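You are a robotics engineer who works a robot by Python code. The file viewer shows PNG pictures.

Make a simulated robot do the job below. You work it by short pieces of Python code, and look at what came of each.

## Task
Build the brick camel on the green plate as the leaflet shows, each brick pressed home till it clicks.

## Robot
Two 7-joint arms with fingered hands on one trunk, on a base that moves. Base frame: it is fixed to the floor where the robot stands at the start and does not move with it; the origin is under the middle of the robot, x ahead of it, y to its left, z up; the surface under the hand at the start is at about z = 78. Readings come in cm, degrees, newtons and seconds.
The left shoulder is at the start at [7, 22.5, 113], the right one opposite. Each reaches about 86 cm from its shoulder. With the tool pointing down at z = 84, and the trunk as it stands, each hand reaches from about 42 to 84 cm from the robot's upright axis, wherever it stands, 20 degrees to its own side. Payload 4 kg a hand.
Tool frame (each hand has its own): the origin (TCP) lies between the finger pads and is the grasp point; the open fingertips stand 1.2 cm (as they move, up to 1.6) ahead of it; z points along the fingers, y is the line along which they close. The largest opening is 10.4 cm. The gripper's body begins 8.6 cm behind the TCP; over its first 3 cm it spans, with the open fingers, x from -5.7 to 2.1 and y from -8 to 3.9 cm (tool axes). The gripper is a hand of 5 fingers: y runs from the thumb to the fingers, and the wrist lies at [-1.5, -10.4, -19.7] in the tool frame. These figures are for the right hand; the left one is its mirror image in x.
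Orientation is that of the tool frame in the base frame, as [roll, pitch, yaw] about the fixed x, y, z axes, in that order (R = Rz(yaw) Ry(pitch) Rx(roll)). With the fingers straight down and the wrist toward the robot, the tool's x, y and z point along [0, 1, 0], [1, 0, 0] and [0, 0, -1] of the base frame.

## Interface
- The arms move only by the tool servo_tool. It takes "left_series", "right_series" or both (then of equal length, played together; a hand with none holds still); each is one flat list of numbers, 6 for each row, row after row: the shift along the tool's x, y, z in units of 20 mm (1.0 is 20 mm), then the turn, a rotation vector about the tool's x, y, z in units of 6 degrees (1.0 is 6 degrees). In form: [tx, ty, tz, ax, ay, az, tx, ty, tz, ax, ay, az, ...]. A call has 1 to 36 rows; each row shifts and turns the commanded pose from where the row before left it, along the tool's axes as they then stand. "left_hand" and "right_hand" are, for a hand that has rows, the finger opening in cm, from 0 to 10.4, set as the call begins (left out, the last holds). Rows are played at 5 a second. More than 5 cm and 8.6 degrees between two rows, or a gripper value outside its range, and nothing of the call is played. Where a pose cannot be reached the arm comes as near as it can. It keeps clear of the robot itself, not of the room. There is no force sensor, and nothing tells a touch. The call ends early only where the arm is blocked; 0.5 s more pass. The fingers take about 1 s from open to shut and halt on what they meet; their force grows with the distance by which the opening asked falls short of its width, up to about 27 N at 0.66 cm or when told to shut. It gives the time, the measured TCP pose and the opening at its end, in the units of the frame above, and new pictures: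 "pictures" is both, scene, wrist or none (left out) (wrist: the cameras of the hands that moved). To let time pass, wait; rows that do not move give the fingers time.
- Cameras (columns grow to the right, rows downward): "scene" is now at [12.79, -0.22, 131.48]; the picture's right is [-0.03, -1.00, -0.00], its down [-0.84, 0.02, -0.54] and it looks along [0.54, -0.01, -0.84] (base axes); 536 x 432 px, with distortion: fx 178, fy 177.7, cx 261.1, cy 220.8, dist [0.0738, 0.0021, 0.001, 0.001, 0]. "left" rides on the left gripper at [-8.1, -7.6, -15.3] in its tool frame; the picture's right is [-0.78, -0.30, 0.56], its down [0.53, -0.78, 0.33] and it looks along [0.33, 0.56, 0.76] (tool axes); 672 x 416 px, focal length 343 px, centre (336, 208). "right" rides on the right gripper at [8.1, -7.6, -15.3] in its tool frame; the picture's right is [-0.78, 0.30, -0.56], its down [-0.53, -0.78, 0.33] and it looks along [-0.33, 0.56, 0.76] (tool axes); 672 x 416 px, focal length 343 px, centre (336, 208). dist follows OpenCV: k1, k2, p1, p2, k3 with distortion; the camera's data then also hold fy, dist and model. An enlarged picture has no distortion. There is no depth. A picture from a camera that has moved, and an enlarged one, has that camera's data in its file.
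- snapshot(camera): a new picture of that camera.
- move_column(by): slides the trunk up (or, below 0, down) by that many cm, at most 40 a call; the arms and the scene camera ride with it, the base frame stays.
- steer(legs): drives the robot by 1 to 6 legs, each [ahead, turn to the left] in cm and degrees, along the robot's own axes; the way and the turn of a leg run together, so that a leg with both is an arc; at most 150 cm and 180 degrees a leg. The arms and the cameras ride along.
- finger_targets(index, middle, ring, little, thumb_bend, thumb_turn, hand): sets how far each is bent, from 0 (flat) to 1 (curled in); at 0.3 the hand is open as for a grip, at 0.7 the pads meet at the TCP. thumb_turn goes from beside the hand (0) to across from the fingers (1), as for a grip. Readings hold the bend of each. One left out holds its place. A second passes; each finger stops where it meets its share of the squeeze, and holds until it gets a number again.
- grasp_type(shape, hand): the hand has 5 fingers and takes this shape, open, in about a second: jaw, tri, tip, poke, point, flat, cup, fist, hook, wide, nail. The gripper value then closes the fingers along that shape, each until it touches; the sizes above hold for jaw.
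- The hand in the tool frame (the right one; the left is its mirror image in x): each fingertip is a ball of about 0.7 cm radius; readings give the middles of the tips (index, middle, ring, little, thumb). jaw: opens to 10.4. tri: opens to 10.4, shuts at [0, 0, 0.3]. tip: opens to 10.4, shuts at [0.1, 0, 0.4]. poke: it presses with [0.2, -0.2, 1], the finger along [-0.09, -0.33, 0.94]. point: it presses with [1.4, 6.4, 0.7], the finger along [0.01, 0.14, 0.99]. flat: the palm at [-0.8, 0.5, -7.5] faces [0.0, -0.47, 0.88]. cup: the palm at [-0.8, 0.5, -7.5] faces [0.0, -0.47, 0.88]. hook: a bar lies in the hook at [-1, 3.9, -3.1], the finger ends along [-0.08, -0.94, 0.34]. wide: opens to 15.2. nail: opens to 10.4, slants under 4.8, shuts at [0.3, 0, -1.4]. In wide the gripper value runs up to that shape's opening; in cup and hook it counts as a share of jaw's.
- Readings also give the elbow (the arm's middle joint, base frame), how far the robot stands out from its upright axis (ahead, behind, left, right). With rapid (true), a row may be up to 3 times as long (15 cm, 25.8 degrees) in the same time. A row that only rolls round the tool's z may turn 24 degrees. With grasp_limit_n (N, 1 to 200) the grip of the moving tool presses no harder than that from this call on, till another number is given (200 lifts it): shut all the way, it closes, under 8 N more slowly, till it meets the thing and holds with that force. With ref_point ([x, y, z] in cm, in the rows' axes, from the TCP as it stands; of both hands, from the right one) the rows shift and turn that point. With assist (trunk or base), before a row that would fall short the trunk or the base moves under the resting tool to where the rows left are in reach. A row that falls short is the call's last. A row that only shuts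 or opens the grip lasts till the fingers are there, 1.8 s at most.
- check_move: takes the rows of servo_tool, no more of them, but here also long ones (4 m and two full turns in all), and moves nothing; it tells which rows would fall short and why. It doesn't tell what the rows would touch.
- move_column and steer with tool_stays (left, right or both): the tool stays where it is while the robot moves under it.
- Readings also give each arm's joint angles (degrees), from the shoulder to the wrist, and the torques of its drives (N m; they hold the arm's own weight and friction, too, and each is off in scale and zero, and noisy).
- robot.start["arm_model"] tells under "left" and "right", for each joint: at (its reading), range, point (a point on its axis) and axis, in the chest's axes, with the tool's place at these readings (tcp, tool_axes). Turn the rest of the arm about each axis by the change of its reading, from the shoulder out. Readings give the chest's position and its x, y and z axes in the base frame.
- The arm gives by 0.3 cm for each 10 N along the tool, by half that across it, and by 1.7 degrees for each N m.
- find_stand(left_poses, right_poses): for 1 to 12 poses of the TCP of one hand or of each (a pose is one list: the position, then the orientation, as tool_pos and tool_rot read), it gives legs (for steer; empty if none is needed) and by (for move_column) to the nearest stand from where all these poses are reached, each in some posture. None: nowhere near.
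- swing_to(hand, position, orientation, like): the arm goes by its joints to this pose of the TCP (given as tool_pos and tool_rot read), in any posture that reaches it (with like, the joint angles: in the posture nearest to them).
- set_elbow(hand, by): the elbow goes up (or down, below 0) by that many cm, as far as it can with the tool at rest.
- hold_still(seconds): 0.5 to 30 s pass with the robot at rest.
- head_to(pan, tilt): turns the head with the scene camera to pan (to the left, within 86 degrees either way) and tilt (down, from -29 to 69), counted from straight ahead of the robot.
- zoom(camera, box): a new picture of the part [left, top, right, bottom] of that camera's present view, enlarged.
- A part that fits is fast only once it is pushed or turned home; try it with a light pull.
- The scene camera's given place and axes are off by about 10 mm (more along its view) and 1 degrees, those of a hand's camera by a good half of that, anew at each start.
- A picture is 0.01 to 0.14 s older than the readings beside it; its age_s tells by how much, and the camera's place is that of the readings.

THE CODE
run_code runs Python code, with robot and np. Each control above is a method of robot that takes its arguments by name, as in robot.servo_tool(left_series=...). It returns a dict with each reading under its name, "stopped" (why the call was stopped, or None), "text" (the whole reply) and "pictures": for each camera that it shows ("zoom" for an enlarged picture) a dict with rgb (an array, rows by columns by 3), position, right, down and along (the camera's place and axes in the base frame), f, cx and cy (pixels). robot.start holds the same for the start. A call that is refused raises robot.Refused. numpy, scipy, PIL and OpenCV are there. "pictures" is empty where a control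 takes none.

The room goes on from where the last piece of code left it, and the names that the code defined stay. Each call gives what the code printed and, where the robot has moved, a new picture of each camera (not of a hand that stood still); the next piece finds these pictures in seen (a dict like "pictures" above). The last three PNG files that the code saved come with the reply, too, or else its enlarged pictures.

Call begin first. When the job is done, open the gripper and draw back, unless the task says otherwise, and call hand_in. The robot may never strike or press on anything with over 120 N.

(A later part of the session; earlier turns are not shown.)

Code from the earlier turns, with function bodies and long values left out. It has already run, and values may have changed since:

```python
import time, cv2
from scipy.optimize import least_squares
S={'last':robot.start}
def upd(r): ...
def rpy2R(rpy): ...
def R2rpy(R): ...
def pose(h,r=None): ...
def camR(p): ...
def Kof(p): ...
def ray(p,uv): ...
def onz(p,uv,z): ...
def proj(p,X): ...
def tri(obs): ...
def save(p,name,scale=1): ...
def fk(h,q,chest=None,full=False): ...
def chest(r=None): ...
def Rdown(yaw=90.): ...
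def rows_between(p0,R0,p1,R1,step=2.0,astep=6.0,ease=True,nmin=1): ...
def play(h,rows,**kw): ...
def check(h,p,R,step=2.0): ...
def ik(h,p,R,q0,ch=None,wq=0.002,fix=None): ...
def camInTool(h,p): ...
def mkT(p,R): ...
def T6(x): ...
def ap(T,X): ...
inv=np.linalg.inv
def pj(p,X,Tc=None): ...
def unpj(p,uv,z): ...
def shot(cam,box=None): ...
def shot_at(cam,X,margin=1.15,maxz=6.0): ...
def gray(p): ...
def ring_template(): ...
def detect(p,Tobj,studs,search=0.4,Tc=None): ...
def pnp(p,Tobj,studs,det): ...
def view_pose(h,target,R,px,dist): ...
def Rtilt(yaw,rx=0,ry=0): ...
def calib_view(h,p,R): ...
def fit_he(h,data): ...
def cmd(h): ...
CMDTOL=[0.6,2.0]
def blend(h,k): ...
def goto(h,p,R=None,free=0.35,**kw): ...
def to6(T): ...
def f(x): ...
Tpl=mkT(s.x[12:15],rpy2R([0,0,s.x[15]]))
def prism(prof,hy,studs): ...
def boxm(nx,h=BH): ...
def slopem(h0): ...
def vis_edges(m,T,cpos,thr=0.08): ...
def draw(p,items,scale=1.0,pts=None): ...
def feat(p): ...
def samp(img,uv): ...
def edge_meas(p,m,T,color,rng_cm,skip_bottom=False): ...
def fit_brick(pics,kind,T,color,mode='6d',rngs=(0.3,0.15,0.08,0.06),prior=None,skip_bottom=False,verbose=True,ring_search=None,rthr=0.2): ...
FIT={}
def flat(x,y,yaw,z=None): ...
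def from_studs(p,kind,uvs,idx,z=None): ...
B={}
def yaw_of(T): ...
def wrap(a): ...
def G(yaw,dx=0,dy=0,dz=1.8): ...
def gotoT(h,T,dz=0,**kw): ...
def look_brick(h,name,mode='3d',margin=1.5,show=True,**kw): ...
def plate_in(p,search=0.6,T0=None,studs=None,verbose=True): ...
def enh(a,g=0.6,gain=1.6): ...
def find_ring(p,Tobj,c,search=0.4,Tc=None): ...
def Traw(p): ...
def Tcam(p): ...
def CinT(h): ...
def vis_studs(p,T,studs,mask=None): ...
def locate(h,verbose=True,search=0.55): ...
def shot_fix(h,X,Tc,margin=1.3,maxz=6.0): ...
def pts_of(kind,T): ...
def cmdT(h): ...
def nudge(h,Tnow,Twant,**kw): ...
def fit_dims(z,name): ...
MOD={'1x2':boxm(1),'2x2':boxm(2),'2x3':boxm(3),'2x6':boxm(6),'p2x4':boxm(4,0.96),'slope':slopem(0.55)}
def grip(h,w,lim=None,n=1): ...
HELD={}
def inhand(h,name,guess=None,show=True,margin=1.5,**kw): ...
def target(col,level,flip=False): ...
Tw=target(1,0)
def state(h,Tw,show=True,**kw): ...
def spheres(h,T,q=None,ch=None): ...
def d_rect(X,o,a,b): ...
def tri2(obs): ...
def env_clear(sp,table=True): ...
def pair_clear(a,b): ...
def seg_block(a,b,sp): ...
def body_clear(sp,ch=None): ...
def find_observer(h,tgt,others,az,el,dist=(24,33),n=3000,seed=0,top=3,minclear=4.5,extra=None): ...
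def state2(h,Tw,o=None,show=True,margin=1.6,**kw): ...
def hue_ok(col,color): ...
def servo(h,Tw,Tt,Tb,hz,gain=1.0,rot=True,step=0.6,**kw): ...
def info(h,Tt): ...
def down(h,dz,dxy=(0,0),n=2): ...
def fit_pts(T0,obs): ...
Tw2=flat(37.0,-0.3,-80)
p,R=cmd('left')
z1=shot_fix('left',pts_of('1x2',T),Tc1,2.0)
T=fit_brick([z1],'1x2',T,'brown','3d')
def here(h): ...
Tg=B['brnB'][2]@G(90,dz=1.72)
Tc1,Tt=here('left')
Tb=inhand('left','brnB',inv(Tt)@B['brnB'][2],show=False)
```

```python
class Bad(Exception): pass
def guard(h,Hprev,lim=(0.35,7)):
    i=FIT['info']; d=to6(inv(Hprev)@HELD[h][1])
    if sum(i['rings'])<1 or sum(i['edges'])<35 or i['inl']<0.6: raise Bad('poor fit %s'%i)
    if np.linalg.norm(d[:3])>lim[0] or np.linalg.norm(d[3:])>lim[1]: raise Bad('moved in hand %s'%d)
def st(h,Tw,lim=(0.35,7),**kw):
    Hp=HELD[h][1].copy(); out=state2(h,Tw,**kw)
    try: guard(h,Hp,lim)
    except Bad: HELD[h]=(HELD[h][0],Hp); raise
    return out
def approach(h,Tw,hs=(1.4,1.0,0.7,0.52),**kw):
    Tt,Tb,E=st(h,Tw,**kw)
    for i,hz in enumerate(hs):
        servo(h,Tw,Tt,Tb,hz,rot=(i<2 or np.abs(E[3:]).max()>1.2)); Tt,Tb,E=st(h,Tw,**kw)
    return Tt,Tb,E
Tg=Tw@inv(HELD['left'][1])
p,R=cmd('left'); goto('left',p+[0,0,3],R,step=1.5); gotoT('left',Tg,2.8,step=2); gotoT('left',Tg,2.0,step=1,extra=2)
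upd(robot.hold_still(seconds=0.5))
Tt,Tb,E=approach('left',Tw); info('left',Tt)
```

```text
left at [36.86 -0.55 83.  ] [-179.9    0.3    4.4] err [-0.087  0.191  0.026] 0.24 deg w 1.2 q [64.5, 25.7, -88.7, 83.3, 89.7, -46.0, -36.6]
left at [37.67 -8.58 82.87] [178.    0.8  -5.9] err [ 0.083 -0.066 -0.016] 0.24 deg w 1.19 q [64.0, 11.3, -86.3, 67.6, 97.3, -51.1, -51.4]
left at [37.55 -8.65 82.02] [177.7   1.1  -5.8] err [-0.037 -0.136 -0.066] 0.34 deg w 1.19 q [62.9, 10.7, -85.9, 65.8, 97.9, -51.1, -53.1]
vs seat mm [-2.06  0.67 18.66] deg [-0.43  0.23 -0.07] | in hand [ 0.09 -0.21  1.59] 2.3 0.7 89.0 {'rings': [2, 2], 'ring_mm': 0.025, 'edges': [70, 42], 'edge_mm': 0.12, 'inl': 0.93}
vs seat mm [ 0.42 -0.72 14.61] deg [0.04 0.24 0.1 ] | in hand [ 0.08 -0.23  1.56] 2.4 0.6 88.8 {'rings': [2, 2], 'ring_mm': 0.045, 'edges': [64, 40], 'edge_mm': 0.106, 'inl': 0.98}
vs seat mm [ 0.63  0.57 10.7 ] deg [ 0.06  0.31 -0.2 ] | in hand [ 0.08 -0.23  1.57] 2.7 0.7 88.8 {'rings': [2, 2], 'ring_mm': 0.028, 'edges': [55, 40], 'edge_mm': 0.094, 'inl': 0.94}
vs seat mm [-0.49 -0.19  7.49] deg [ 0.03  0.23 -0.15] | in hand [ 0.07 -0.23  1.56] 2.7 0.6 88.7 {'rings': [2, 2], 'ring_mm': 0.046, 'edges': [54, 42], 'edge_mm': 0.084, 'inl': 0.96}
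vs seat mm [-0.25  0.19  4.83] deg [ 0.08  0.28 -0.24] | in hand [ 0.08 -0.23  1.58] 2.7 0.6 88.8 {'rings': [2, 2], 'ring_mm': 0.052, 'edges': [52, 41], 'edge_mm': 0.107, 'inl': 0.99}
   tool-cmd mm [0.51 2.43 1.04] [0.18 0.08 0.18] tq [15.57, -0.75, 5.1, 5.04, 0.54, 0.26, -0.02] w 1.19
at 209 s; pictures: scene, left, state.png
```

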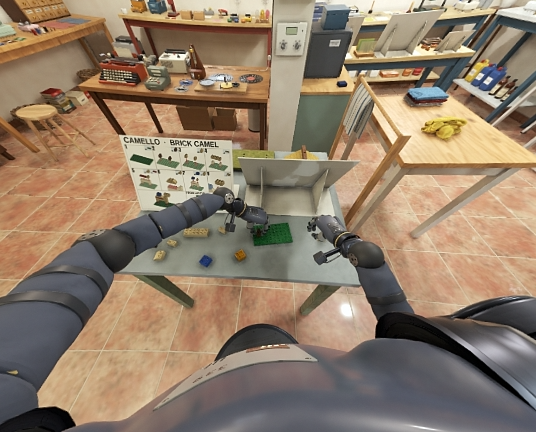

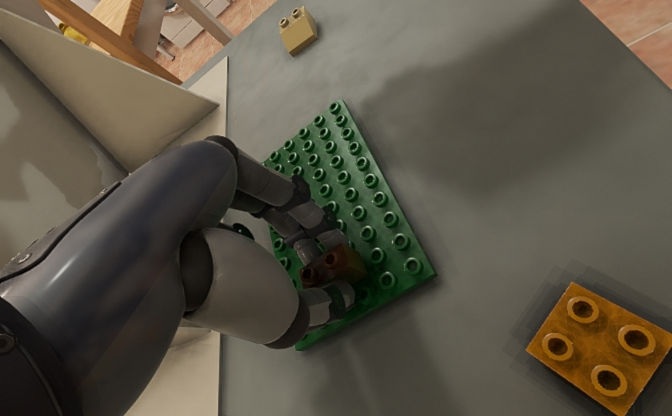

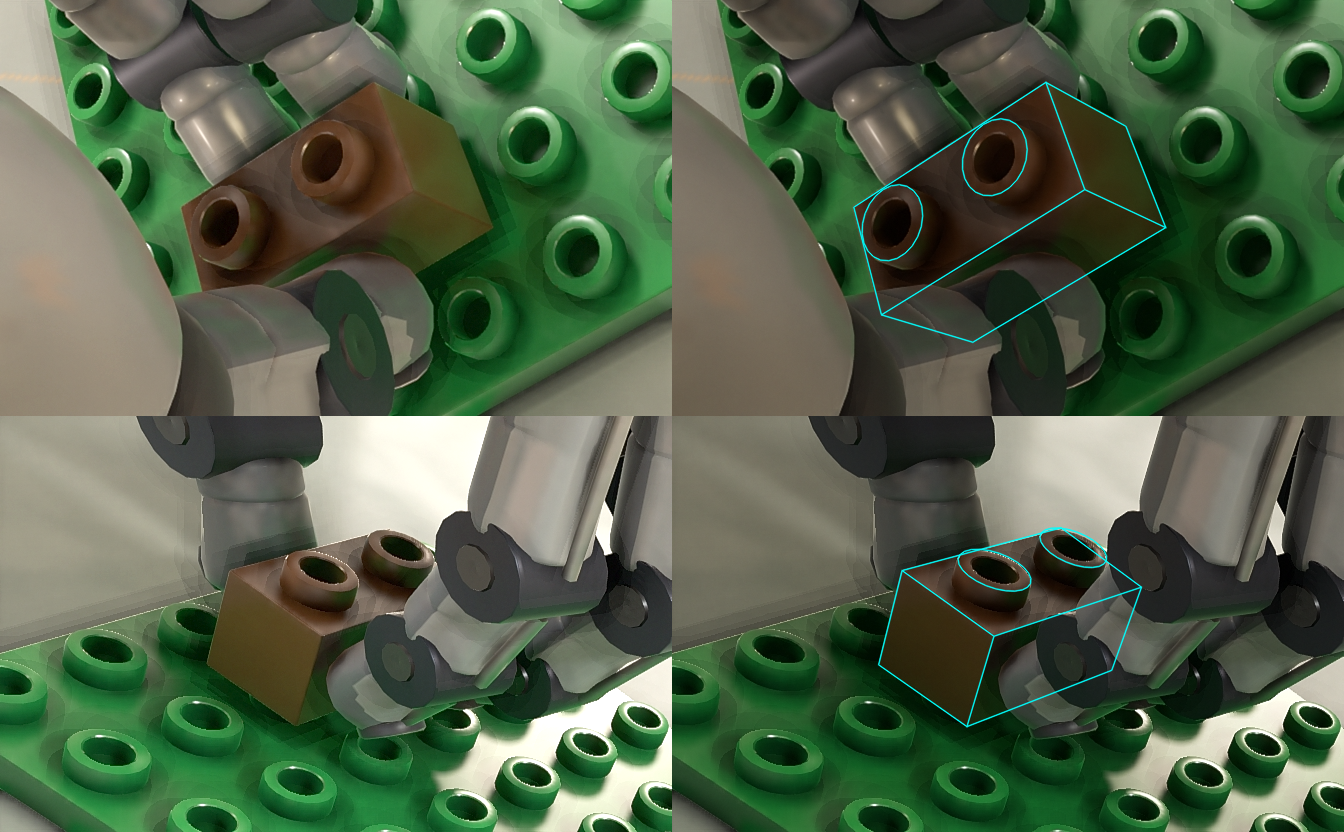

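```python
CMDTOL[:]=[2.0,5.0]
for i in range(4):
    down('left',0.15); Tt,Tb,E=st('left',Tw); info('left',Tt)
```

```text
vs seat mm [-0.07 -0.02  3.83] deg [0.03 0.19 0.26] | in hand [ 0.08 -0.22  1.58] 2.6 0.6 88.4 {'rings': [2, 2], 'ring_mm': 0.071, 'edges': [50, 37], 'edge_mm': 0.1, 'inl': 0.95}
   tool-cmd mm [0.31 2.33 1.58] [0.23 0.1  0.11] tq [15.98, -0.56, 5.27, 4.9, 0.52, 0.27, -0.06] w 1.19
vs seat mm [-0.17  0.    3.69] deg [0.29 0.03 0.38] | in hand [ 0.09 -0.22  1.41] 2.4 0.8 88.3 {'rings': [2, 2], 'ring_mm': 0.153, 'edges': [51, 37], 'edge_mm': 0.085, 'inl': 0.95}
   tool-cmd mm [0.16 2.4  1.24] [0.26 0.13 0.1 ] tq [14.76, -0.83, 4.12, 4.8, 0.39, 0.18, -0.07] w 1.11
vs seat mm [-0.12  0.    3.66] deg [ 0.31 -0.11  0.26] | in hand [ 0.08 -0.21  1.4 ] 2.2 0.8 88.4 {'rings': [2, 2], 'ring_mm': 0.144, 'edges': [51, 37], 'edge_mm': 0.094, 'inl': 0.97}
   tool-cmd mm [0.27 2.42 2.64] [0.27 0.16 0.08] tq [14.41, -0.58, 3.91, 4.92, 0.25, 0.15, -0.09] w 1.11
vs seat mm [-0.16 -0.01  3.63] deg [0.24 0.33 0.33] | in hand [ 0.07 -0.23  1.4 ] 2.6 0.7 88.4 {'rings': [2, 2], 'ring_mm': 0.104, 'edges': [53, 36], 'edge_mm': 0.093, 'inl': 0.97}
   tool-cmd mm [0.33 2.23 4.13] [0.33 0.18 0.07] tq [13.3, -0.6, 2.8, 4.18, 0.17, 0.25, -0.08] w 1.08
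at 214 s; pictures: scene, state.png
```

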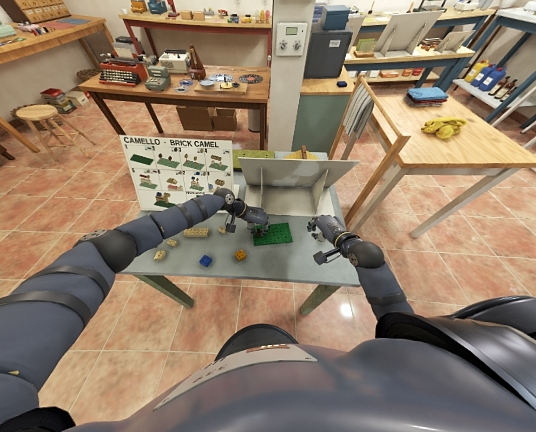

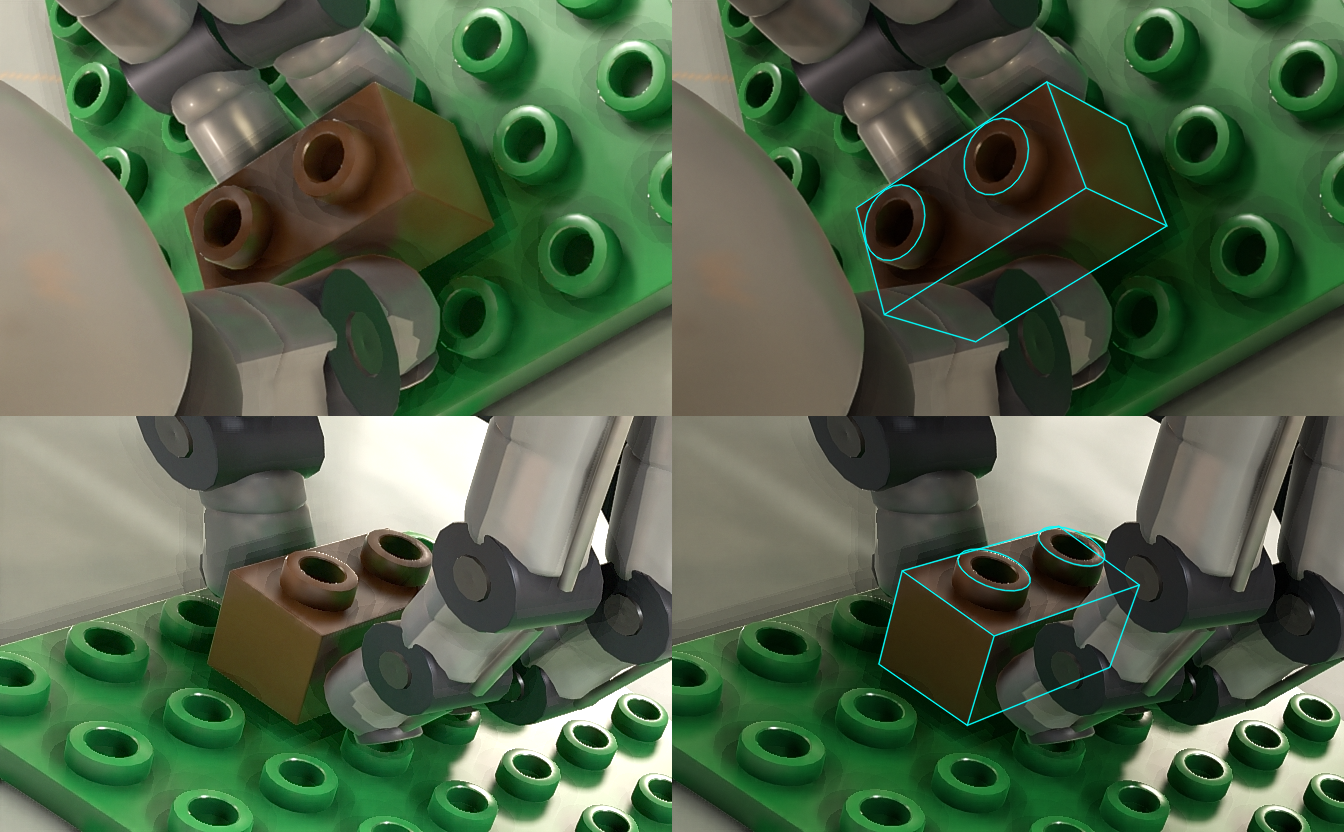

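```python
for i in range(3):
    down('left',0.17); Tt,Tb,E=st('left',Tw); info('left',Tt)
    if E[2]<0.08 or HELD['left'][1][2,3]<1.2: break
```

```text
vs seat mm [-0.05 -0.03  3.57] deg [-0.05  0.32  0.21] | in hand [ 0.06 -0.24  1.41] 2.5 0.4 88.5 {'rings': [2, 2], 'ring_mm': 0.109, 'edges': [51, 38], 'edge_mm': 0.11, 'inl': 0.97}
   tool-cmd mm [0.41 1.97 5.8 ] [0.41 0.22 0.04] tq [12.54, -0.78, 2.84, 4.08, 0.16, 0.36, -0.09] w 1.21
vs seat mm [-0.14 -0.01  3.63] deg [0.13 0.97 0.37] | in hand [ 0.07 -0.24  1.39] 3.1 0.4 88.4 {'rings': [2, 2], 'ring_mm': 0.132, 'edges': [49, 34], 'edge_mm': 0.085, 'inl': 0.99}
   tool-cmd mm [0.34 2.09 7.41] [0.46 0.3  0.03] tq [11.22, -0.94, 1.49, 3.64, -0.12, 0.22, -0.13] w 1.24
vs seat mm [-0.   -0.03  3.59] deg [ 0.06 -0.24  0.14] | in hand [ 0.12 -0.22  1.37] 1.8 0.3 88.7 {'rings': [2, 2], 'ring_mm': 0.065, 'edges': [52, 38], 'edge_mm': 0.092, 'inl': 0.97}
   tool-cmd mm [-0.15  2.19  8.86] [ 0.57  0.36 -0.04] tq [9.44, -1.11, 1.16, 3.71, -0.15, 0.33, -0.14] w 1.28
at 218 s; pictures: scene, state.png
```

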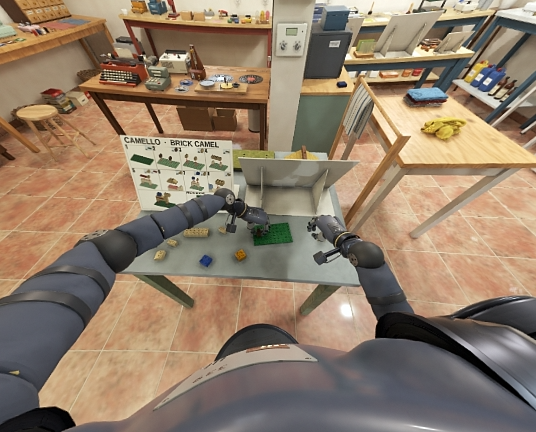

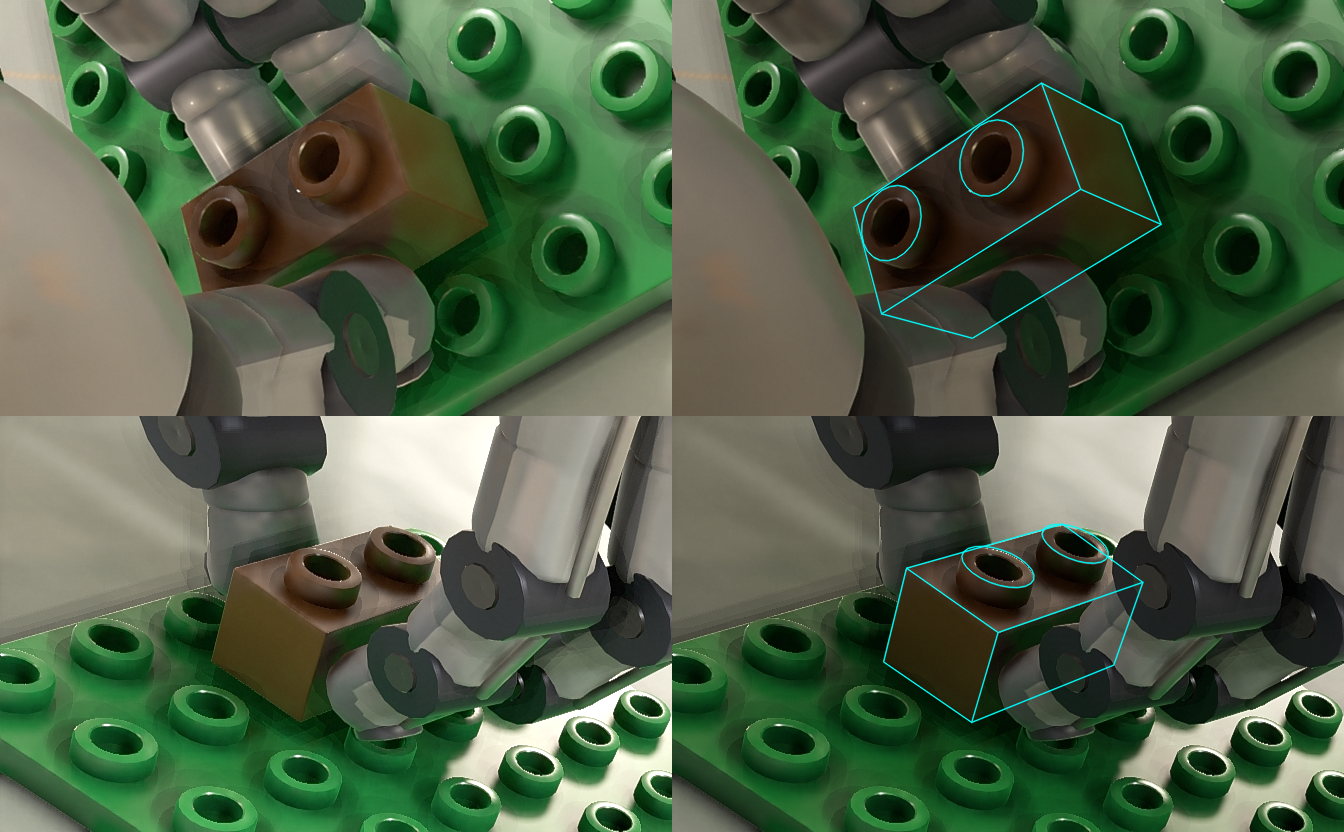

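```python
down('left',-0.75,n=3); Tt,Tb,E=st('left',Tw,show=False); info('left',Tt)
grip('left',3.0,n=5)
down('left',-2.5,n=5)
def seat(name,Tw,T0=None,cams=('left','right'),show=True,margin=1.6,**kw):
    kind,color=B[name][:2]; T=B[name][2] if T0 is None else T0; zs=[]
    for h in cams:
        Tc=locate(h,verbose=False); zs.append(shot_fix(h,pts_of(kind,T),Tc,margin)); SEEN[h]=Tc@inv(CinT(h))
    T=fit_brick(zs,kind,T,color,'6d',verbose=False,**kw); E=to6(inv(Tw)@T)
    print(name,'vs seat mm',(E[:3]*10).round(2),'deg',E[3:].round(2),FIT['info'])
    if show: save(np.vstack([np.hstack([enh(z['rgb'],0.8,1.2),draw(z,[(kind,T)])]) for z in zs]),'state.png')
    i=FIT['info']
    if sum(i['edges'])<25 or i['inl']<0.55: raise Bad('poor fit')
    B[name][2]=T
    return T,E
SEEN={}
HELD.pop('left')
T,E=seat('brnB',Tw,Tb)
r=upd(robot.grasp_type(shape='poke',hand='left')); print(r['left_fingertips'],r['left_bend'],r['left_gripper_width'])
```

```text
vs seat mm [-0.15 -0.04  3.76] deg [-0.44  1.24  0.18] | in hand [ 0.1  -0.21  1.41] 3.7 0.1 88.3 {'rings': [2, 2], 'ring_mm': 0.123, 'edges': [52, 38], 'edge_mm': 0.065, 'inl': 0.97}
   tool-cmd mm [0.07 2.53 1.88] [0.18 0.09 0.23] tq [15.94, -0.87, 4.65, 4.93, 0.38, 0.22, -0.05] w 1.0
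grip 2.88 [[-0.87, 2.27, 0.32], [0.94, 2.22, 0.34], [0.03, -2.23, 0.38]]
brnB vs seat mm [-0.03  0.09  3.63] deg [-0.55  2.02  0.31] {'rings': [2, 2], 'ring_mm': 0.065, 'edges': [55, 36], 'edge_mm': 0.079, 'inl': 0.95}
[[-0.19, 0.48, 0.44], [0.92, -0.28, -4.27], [2.51, -0.67, -4.94], [3.76, -0.76, -5.59], [-1.27, 0.1, -3.82]] [0.68, 0.9, 0.92, 0.92, 1.0, 0.91] 0.0
at 225 s; pictures: scene, left, state.png
```

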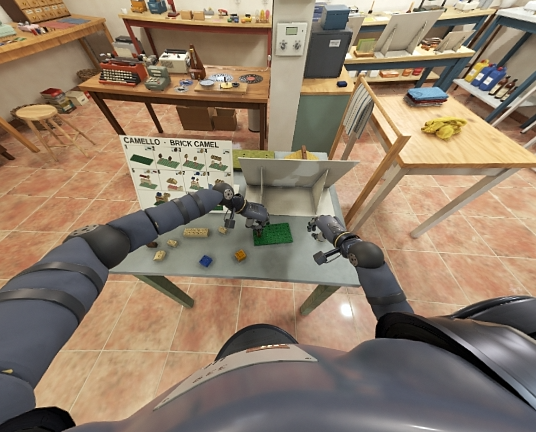

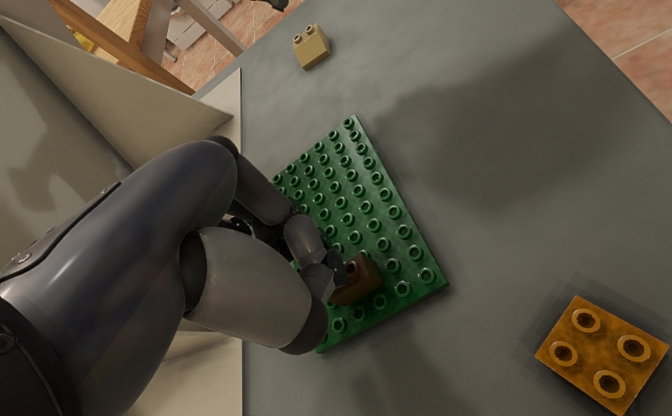

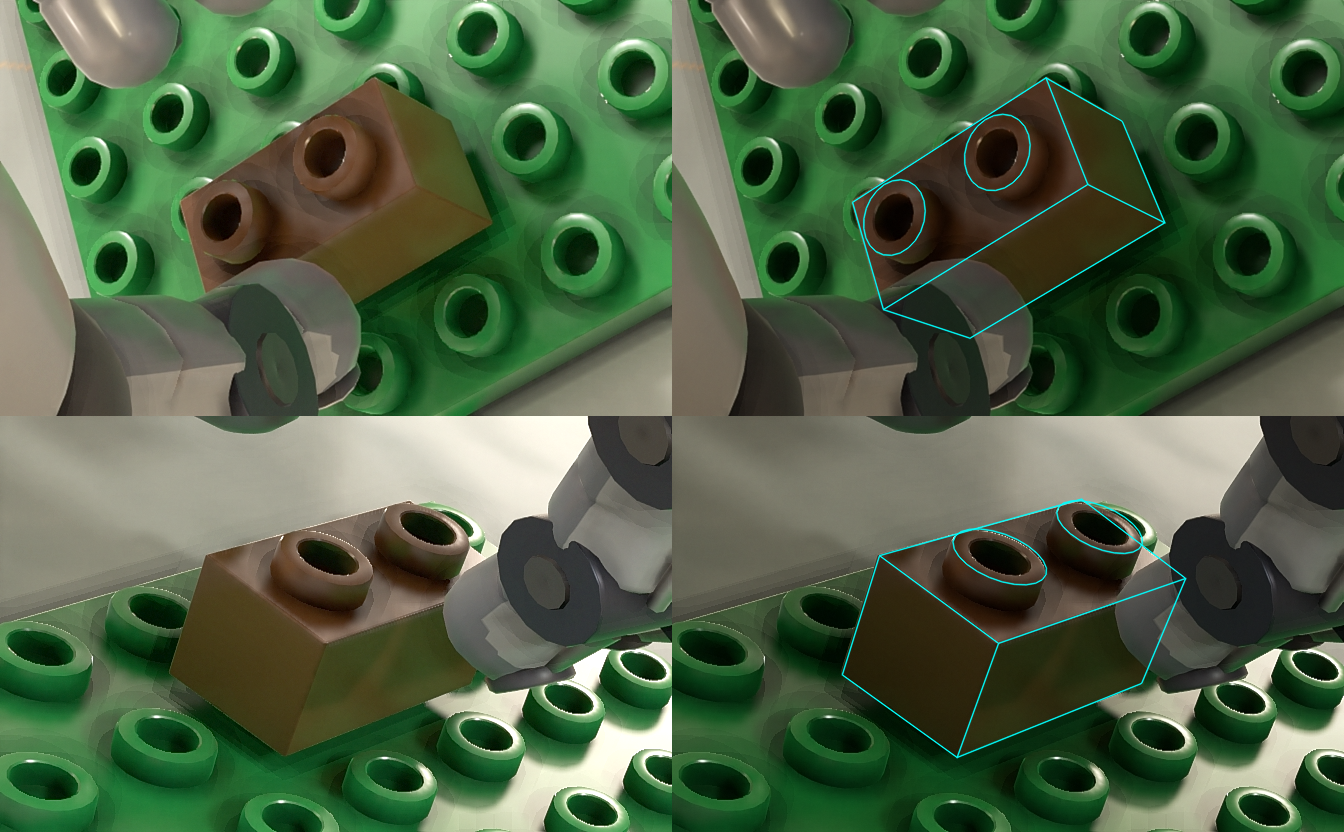

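```python
down('left',-0.6,n=3)
T,E=seat('brnB',Tw,cams=('right',),show=False,prior=10)
Tc1,Tt=here('left'); Tc2,_=here('right')
tip=ap(Tt,S['last']['left_fingertips'][0])[0]; print(S['last']['left_fingertips'],ap(inv(Tw),tip))
z2=shot_fix('right',np.vstack([pts_of('1x2',T),tip+[0,0,4]]),Tc2,1.2)
z3=shot_at('scene',np.vstack([pts_of('1x2',T),tip+[0,0,4]]),1.2)
im=enh(z2['rgb'],.8,1.2).copy(); u=pj(z2,tip)[0]; cv2.circle(im,(int(u[0]),int(u[1])),int(0.7*z2['f']/np.linalg.norm(tip-Tc2[:3,3])),(0,255,255),1)
save(np.hstack([im,enh(z3['rgb'][:416],.8,1.2)]),'now.png',1.2)
```

```text
brnB vs seat mm [ 0.41 -0.49  4.21] deg [-0.05  2.11 -0.  ] {'rings': [2], 'ring_mm': 0.024, 'edges': [66], 'edge_mm': 0.094, 'inl': 0.89}
[[-0.24, -0.04, 0.26], [0.9, -0.31, -4.75], [2.49, -0.71, -5.52], [3.75, -0.89, -6.19], [-0.56, -0.3, -4.12]] [[ 0.165 -0.313  4.502]]
at 226 s; pictures: scene, left, now.png
```

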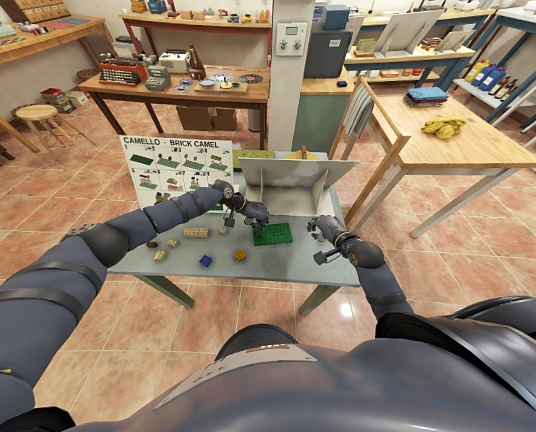

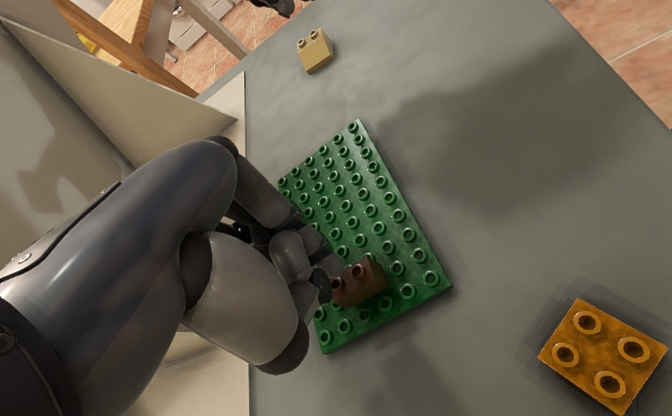

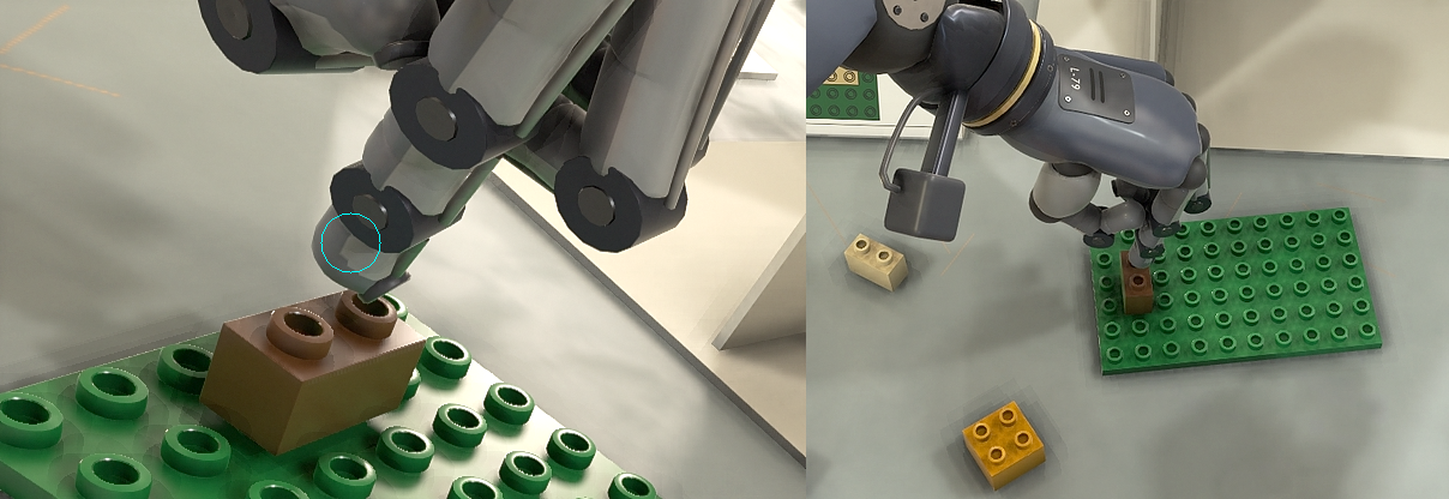

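```python
TIP={'left':np.array([-0.22,0.0,0.3]),'right':np.array([0.22,0.0,0.3])}
def tip_rel(h,Tw):
    Tc,Tt=here(h); return ap(inv(Tw)@Tt,TIP[h])[0],Tt
t,Tt=tip_rel('left',Tw); print(t)
down('left',0.4,dxy=-t[:2]); t,Tt=tip_rel('left',Tw); print(t); info('left',Tt)
down('left',0.3,dxy=-t[:2]); t,Tt=tip_rel('left',Tw); print(t); info('left',Tt)
for i in range(4):
    down('left',0.25); t,Tt=tip_rel('left',Tw); print(t,S['last']['left_fingertips'][0]); info('left',Tt)
    T,E=seat('brnB',Tw,cams=('right',),prior=10,margin=2.2)
    if E[2]<0.1 or np.abs(E[3:]).max()>6: break
```

```text
[ 0.207 -0.293  4.463]
[-0.043 -0.024  4.073]
   tool-cmd mm [0.07 2.25 0.68] [0.18 0.06 0.18] tq [16.14, -0.01, 5.72, 4.95, 0.49, 0.27, -0.04] w 0.0
[ 0.063 -0.013  3.84 ]
   tool-cmd mm [-0.11  1.64  1.35] [0.16 0.04 0.18] tq [16.09, -0.08, 5.36, 4.72, 0.48, 0.3, -0.07] w 0.0
[-0.108 -0.063  3.574] [-0.24, -0.04, 0.26]
   tool-cmd mm [-0.47  3.37  1.18] [0.18 0.07 0.17] tq [16.39, -0.68, 5.46, 4.95, 0.54, 0.29, -0.03] w 0.0
brnB vs seat mm [ 0.45 -0.5   4.35] deg [ 0.05  2.21 -0.  ] {'rings': [1], 'ring_mm': 0.076, 'edges': [64], 'edge_mm': 0.07, 'inl': 0.91}
[-0.096 -0.042  3.35 ] [-0.3, -0.06, 0.28]
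   tool-cmd mm [-0.27  3.24  1.45] [0.17 0.08 0.19] tq [15.32, -0.26, 4.76, 4.6, 0.4, 0.15, -0.02] w 0.0
brnB vs seat mm [ 0.5  -0.6   4.23] deg [-0.17  0.77  0.03] {'rings': [1], 'ring_mm': 0.078, 'edges': [68], 'edge_mm': 0.074, 'inl': 0.91}
[-0.074 -0.113  3.278] [-0.22, 0.34, 0.46]
   tool-cmd mm [-1.    3.09  3.23] [0.1  0.14 0.18] tq [14.11, -0.08, 3.91, 4.84, 0.24, 0.13, -0.04] w 0.0
brnB vs seat mm [ 1.21 -0.53  5.1 ] deg [ 2.47 -1.11  2.06] {'rings': [0], 'ring_mm': None, 'edges': [25], 'edge_mm': 0.195, 'inl': 0.6}
[-0.076 -0.105  2.993] [-0.24, 0.02, 0.34]
   tool-cmd mm [-0.92  3.1   2.88] [0.14 0.07 0.19] tq [14.48, -0.3, 4.1, 4.17, 0.16, 0.11, -0.14] w 0.0
brnB vs seat mm [ 0.8  -1.17  2.04] deg [-1.55 -0.89  0.28] {'rings': [1], 'ring_mm': 0.011, 'edges': [65], 'edge_mm': 0.085, 'inl': 0.98}
at 234 s; pictures: scene, left, state.png
```

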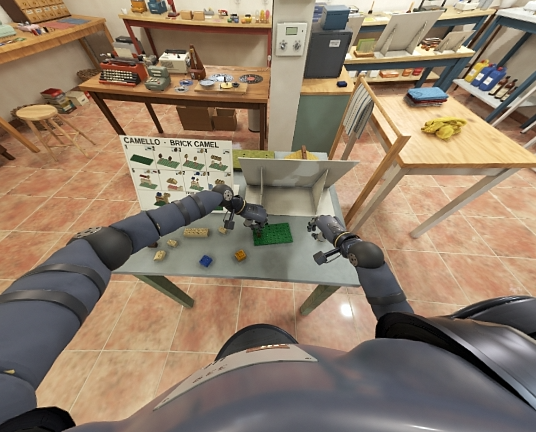

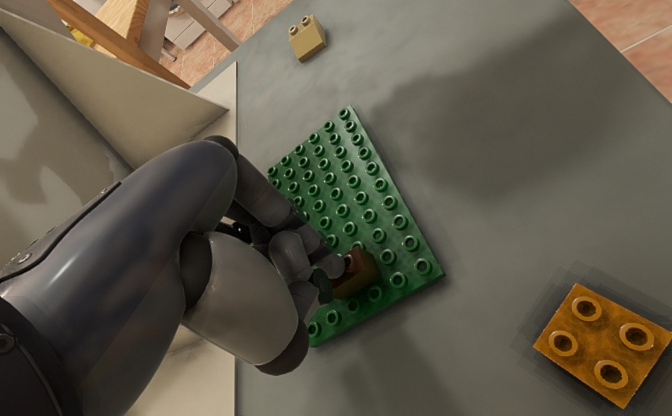

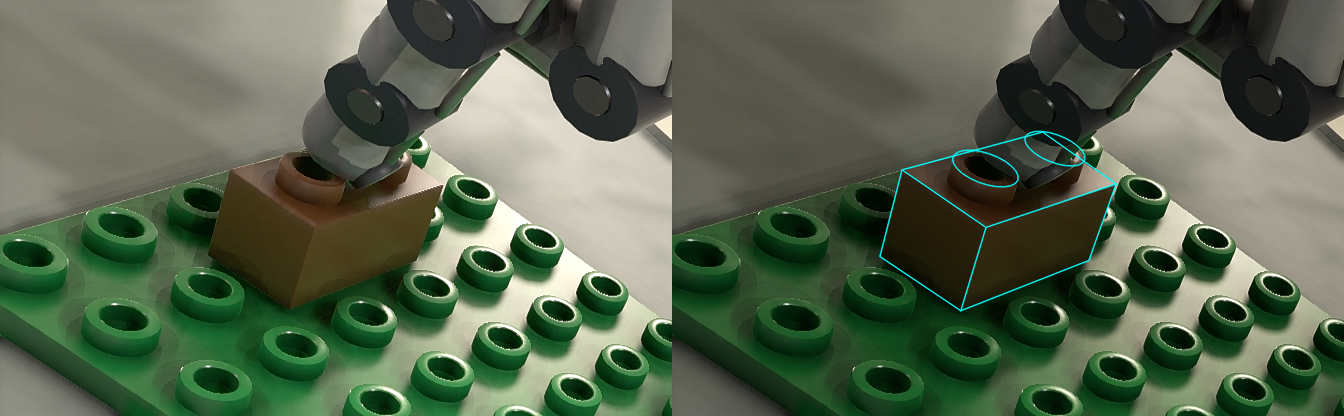

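```python
def height(name,Tw,cam,z0=0.2,show=True,margin=2.2,Tc=None):
    """height and tilt of a brick that is centred on its seat, from one camera"""
    kind,color=B[name][:2]; Tc=locate(cam,verbose=False) if Tc is None else Tc
    z=shot_fix(cam,pts_of(kind,Tw),Tc,margin); best=None
    for zz in sorted({z0,0.0,0.18,0.36}):
        T=fit_brick([z],kind,Tw@T6([0,0,zz,0,0,0]),color,'6d',verbose=False,prior=np.array([400,400,1,10,10,100]),rngs=(0.15,0.08,0.06))
        i=FIT['info']; sc=sum(i['edges'])*(i['inl'] or 0)+15*sum(i['rings'])
        if best is None or sc>best[0]: best=(sc,T,i)
    T=best[1]; E=to6(inv(Tw)@T); print('  ',name,'mm',(E[:3]*10).round(2),'deg',E[3:].round(2),best[2])
    if show: save(np.hstack([enh(z['rgb'],0.8,1.2),draw(z,[(kind,T)])]),'state.png')
    return E
E=height('brnB',Tw,'right')
for i in range(3):
    down('left',0.2); t,Tt=tip_rel('left',Tw); print(t,S['last']['left_fingertips'][0]); info('left',Tt)
    E=height('brnB',Tw,'right')
```

```text
Traceback (most recent call last):
  File "code52", line 13, in <module>
    E=height('brnB',Tw,'right')
  File "code52", line 7, in height
    T=fit_brick([z],kind,Tw@T6([0,0,zz,0,0,0]),color,'6d',verbose=False,prior=np.array([400,400,1,10,10,100]),rngs=(0.15,0.08,0.06))
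  File "code24", line 100, in fit_brick
    s=least_squares(f,np.zeros({'6d':6,'4d':4,'3d':3}[mode]),loss='soft_l1' if it<1 else 'cauchy',f_scale=max(0.015,rg/5),x_scale=[1,1,1,20,20,20][:6] if mode=='6d' else 1.0)
  File "code24", line 99, in f
    return np.concatenate(o1+o2+[e*np.array([.01,.01,.01,.001,.001,.001])*(prior or 1)])
                                                                           ^^^^^^^^^^
ValueError: The truth value of an array with more than one element is ambiguous. Use a.any() or a.all()
at 234 s; pictures: 780_zoom.png, 782_zoom.png
```

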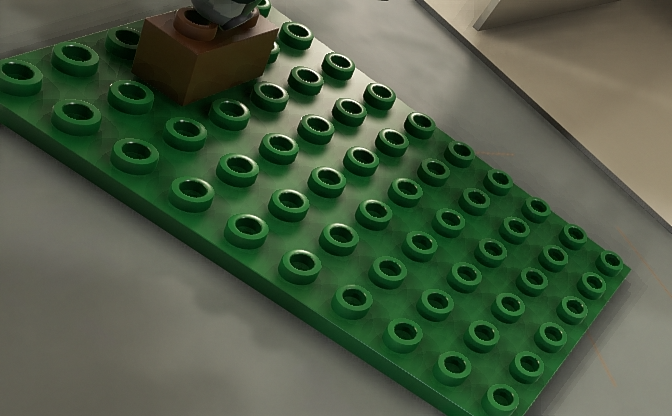

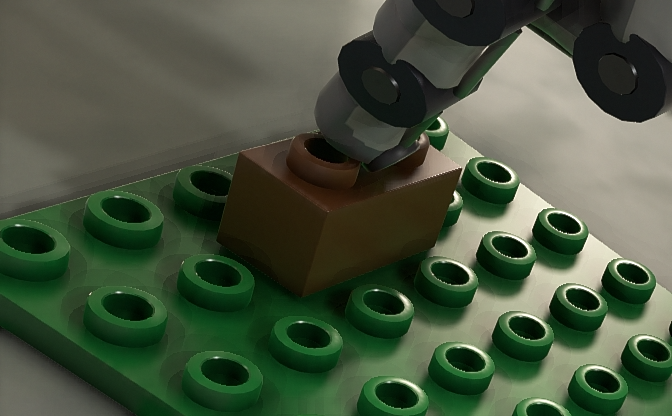

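```python
def fit_brick(pics,kind,T,color,mode='6d',rngs=(0.3,0.15,0.08,0.06),prior=1,skip_bottom=False,verbose=True,ring_search=None,rthr=0.2):
    m=MOD[kind]; T0=T.copy(); mid=mkT([0,0,m['h']*0.7],np.eye(3))
    for it,rg in enumerate(rngs):
        ms=[]
        for p in pics:
            Tc=Tcam(p); pxcm=p['f']/np.linalg.norm(T[:3,3]-Tc[:3,3])
            rs=ring_search if (ring_search and it==0) else max(0.1,rg*1.5)
            dets=[d for d in detect(p,T,m['studs'],rs,Tc) if d[2]>rthr]
            em=edge_meas(p,m,T,color,rg,skip_bottom) if not(ring_search and it==0) else []
            ms.append((p,Tc,pxcm,dets,em))
        def par(x):
            if mode=='6d': return T@mid@T6(x)@inv(mid)
            if mode=='4d': return T@T6([x[0],x[1],x[2],0,0,x[3]])
            if mode=='zt': return T@T6([0,0,x[0],x[1],x[2],0])
            return T@T6([x[0],x[1],0,0,0,x[2]])
        def f(x,split=False):
            Tn=par(x); o1=[];o2=[]
            for p,Tc,pxcm,dets,em in ms:
                if dets: o1.append(((pj(p,ap(Tn,m['studs'][[d[0] for d in dets]]),Tc)-np.array([d[1] for d in dets]))/pxcm*4).ravel())
                if em: o2.append(((pj(p,ap(Tn,np.array([e[0] for e in em])),Tc)-np.array([e[1] for e in em]))*np.array([e[2] for e in em])).sum(1)/pxcm)
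            if split: return (np.concatenate(o1)/4 if o1 else np.zeros(0)),(np.concatenate(o2) if o2 else np.zeros(0))
            e=to6(inv(T0@mid)@Tn@mid)
            return np.concatenate(o1+o2+[e*np.array([.01,.01,.01,.001,.001,.001])*prior])
        xs={'6d':[1,1,1,20,20,20],'4d':[1,1,1,20],'3d':[1,1,20],'zt':[1,20,20]}[mode]
        s=least_squares(f,np.zeros(len(xs)),loss='soft_l1' if it<1 else 'cauchy',f_scale=max(0.015,rg/5),x_scale=xs)
        r1,r2=f(s.x,True); T=par(s.x)
    info=dict(rings=[len(q[3]) for q in ms],ring_mm=round(float(np.median(np.abs(r1)))*10,3) if len(r1) else None,edges=[len(q[4]) for q in ms],edge_mm=round(float(np.median(np.abs(r2)))*10,3) if len(r2) else None,inl=round(float(np.mean(np.abs(r2)<0.03)),2) if len(r2) else 0)
    if verbose: print(kind,color,T[:3,3],R2rpy(T[:3,:3]),info)
    FIT['ms']=ms; FIT['info']=info
    return T
def height(name,Tw,cam,show=True,margin=2.2,Tc=None):
    kind,color=B[name][:2]; Tc=locate(cam,verbose=False) if Tc is None else Tc
    z=shot_fix(cam,pts_of(kind,Tw),Tc,margin); best=None
    for zz in (0.0,0.18,0.36):
        T=fit_brick([z],kind,Tw@T6([0,0,zz,0,0,0]),color,'zt',verbose=False,prior=3,rngs=(0.15,0.08,0.06))
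        i=FIT['info']; sc=sum(i['edges'])*i['inl']+15*sum(i['rings'])
        if best is None or sc>best[0]: best=(sc,T,i)
    T=best[1]; E=to6(inv(Tw)@T); print('  ',name,'proud mm %.2f'%(E[2]*10),'tilt',E[3:5].round(2),best[2])
    if show: save(np.hstack([enh(z['rgb'],0.8,1.2),draw(z,[(kind,T)])]),'state.png')
    return E
E=height('brnB',Tw,'right')
for i in range(3):
    down('left',0.2); t,Tt=tip_rel('left',Tw); print(t,S['last']['left_fingertips'][0]); info('left',Tt)
    E=height('brnB',Tw,'right')
```

```text
brnB proud mm 0.84 tilt [-1.75 -0.89] {'rings': [1], 'ring_mm': 0.044, 'edges': [64], 'edge_mm': 0.078, 'inl': 0.97}
[ 0.006 -0.143  2.833] [-0.31, -0.2, 0.27]
   tool-cmd mm [-1.37  2.31  3.28] [0.1  0.09 0.21] tq [14.43, 0.67, 3.93, 4.57, 0.05, 0.1, -0.08] w 0.0
   brnB proud mm 0.47 tilt [ 0.18 -3.06] {'rings': [1], 'ring_mm': 0.135, 'edges': [69], 'edge_mm': 0.102, 'inl': 0.84}
[-0.007 -0.1    2.809] [-0.19, 0.15, 0.34]
   tool-cmd mm [-0.92  2.41  5.04] [0.05 0.05 0.23] tq [13.79, 0.53, 3.61, 4.24, -0.12, 0.25, -0.12] w 0.0
   brnB proud mm 0.17 tilt [0.18 0.02] {'rings': [1], 'ring_mm': 0.136, 'edges': [60], 'edge_mm': 0.098, 'inl': 0.83}
[ 0.098 -0.068  2.763] [-0.25, 0.0, 0.26]
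   tool-cmd mm [-0.69  1.33  6.58] [-0.03  0.14  0.18] tq [12.2, 0.61, 2.13, 3.85, -0.19, -0.05, -0.2] w 0.0
   brnB proud mm 0.19 tilt [0.21 0.1 ] {'rings': [1], 'ring_mm': 0.034, 'edges': [59], 'edge_mm': 0.104, 'inl': 0.83}
at 238 s; pictures: scene, state.png
```

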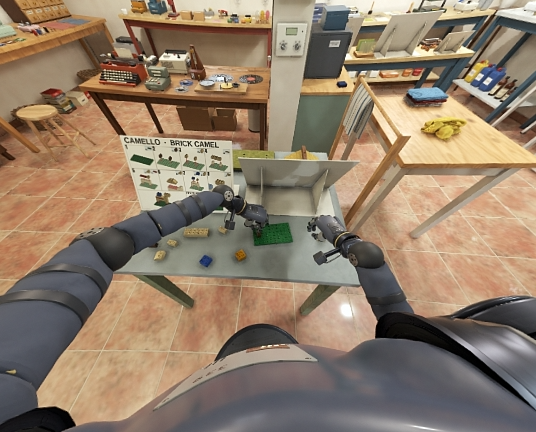

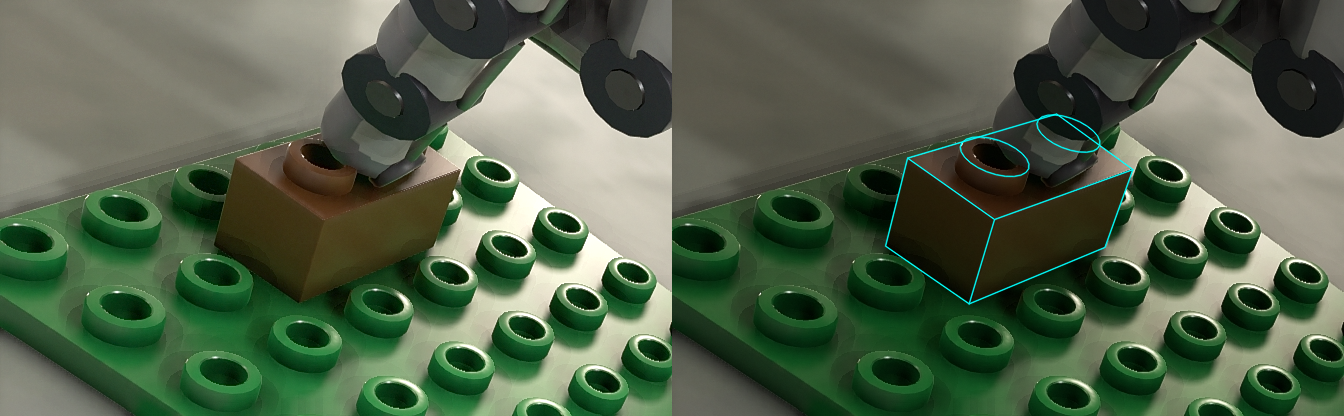

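```python
down('left',-0.8,n=3); down('left',-2.2,n=4)
r=upd(robot.grasp_type(shape='tri',hand='left')); grip('left',3.2,n=4)
T,E=seat('brnB',Tw,Tw)
Tc1,Tt=here('left'); Tg=Tw@G(90,dz=1.85); nudge('left',Tt,mkT(Tg[:3,3]+[0,0,1.0],Tg[:3,:3]),step=1.0,extra=2,quiet=True)
Tc1,Tt=here('left'); nudge('left',Tt,Tg,step=0.5,extra=2,quiet=True)
grip('left',1.35,n=5); Tc1,Tt=here('left'); print(ap(inv(Tw),Tt[:3,3])); T,E=seat('brnB',Tw,Tw,show=False)
print('plate raw'); locate('right')
down('left',-0.35,n=3); Tc1,Tt=here('left'); print(ap(inv(Tw),Tt[:3,3])); info('left',Tt); T,E=seat('brnB',Tw,Tw); locate('right')
```

```text
grip 3.15 [[-0.76, 2.37, 0.35], [0.82, 2.36, 0.28], [-0.04, -2.39, 0.35]]
brnB vs seat mm [-0.01  0.25  0.13] deg [0.46 0.14 0.33] {'rings': [2, 2], 'ring_mm': 0.029, 'edges': [49, 67], 'edge_mm': 0.093, 'inl': 0.92}
grip 1.4 [[-0.85, 1.36, 0.38], [0.84, 1.47, 0.39], [0.0, -1.3, 0.33]]
[[-0.128  0.042  1.887]]
brnB vs seat mm [0.04 0.1  0.23] deg [0.47 0.17 0.27] {'rings': [2, 2], 'ring_mm': 0.024, 'edges': [49, 35], 'edge_mm': 0.095, 'inl': 0.82}
plate raw
plate 39 0.057 [ 36.979 -14.451  79.077] [  0.074  -0.118 -96.348]
[[-0.131  0.008  1.874]]
   tool-cmd mm [-0.43  4.26 -1.83] [-1.41  0.08 -1.38] tq [15.58, -0.3, 5.44, 4.96, 0.46, 0.38, -0.04] w 1.54
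brnB vs seat mm [-0.03  0.06  0.14] deg [0.24 0.22 0.37] {'rings': [2, 2], 'ring_mm': 0.044, 'edges': [48, 36], 'edge_mm': 0.098, 'inl': 0.94}
plate 43 0.138 [ 36.972 -14.353  79.26 ] [  0.078   1.222 -96.212]
at 252 s; pictures: scene, left, state.png
```

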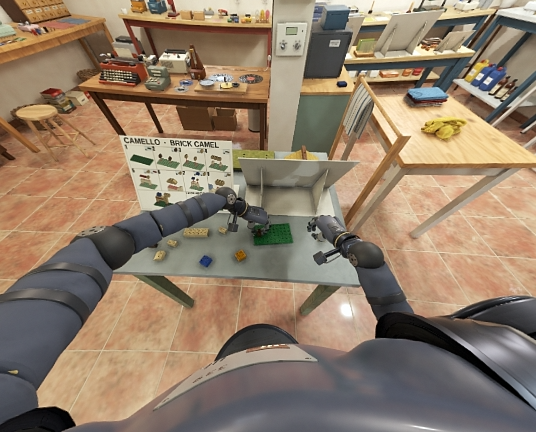

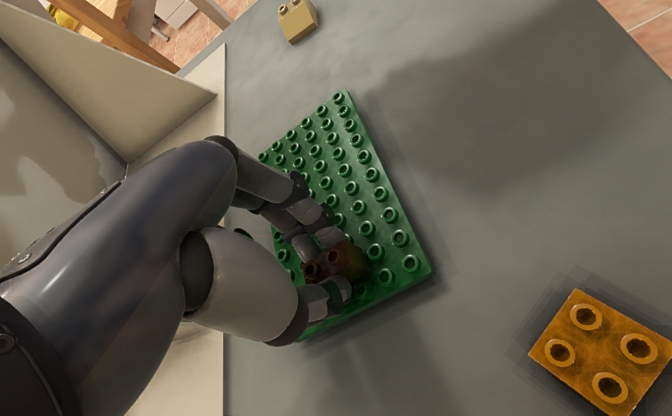

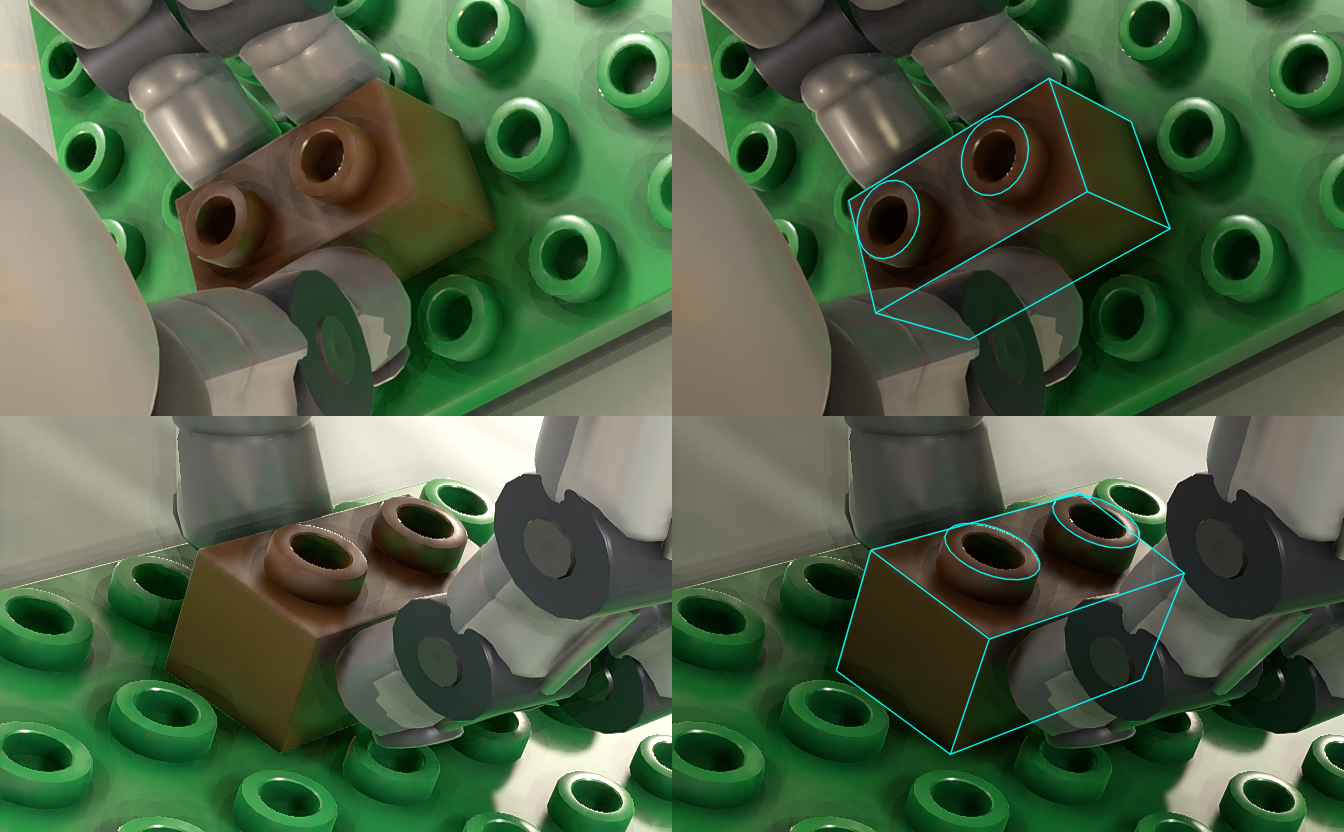

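```python
down('left',0.35,n=3); grip('left',3.2,n=4); down('left',-3.5,n=5)
PLOG=[]
def raw_plate(h):
    Tc=locate(h,verbose=False); p=shot(h)
    return Traw(p)@inv(Tc)@Tpl
def update_plate(n=2,cams=('left','right')):
    global Tpl
    Ts=[]
    for i in range(n):
        for h in cams: Ts.append(raw_plate(h))
        if i<n-1: down(cams[0],-0.5)
    P=np.mean([T[:3,3] for T in Ts],0); yw=np.mean([yaw_of(T) for T in Ts])
    print('plate',P,round(yw,2),'spread',np.std([T[:3,3] for T in Ts],0))
    Tpl=mkT([P[0],P[1],79.005],rpy2R([0,0,yw]))
update_plate(3)
PLACED={'brnB':(1,0,False)}
CMDTOL[:]=[0.8,3.0]
T,E=seat('brnB',target(1,0),target(1,0),show=False)
```

```text
grip 3.28 [[-0.82, 2.27, 0.36], [0.84, 2.29, 0.45], [0.01, -2.38, 0.37]]
plate [ 36.968 -14.378  79.002] -96.56 spread [0.027 0.057 0.115]
brnB vs seat mm [0.08 0.15 0.19] deg [ 0.49 -0.08  0.38] {'rings': [2, 2], 'ring_mm': 0.061, 'edges': [50, 69], 'edge_mm': 0.105, 'inl': 0.86}
at 260 s; pictures: scene, left, 916_zoom.png, 919_zoom.png, 921_zoom.png
```

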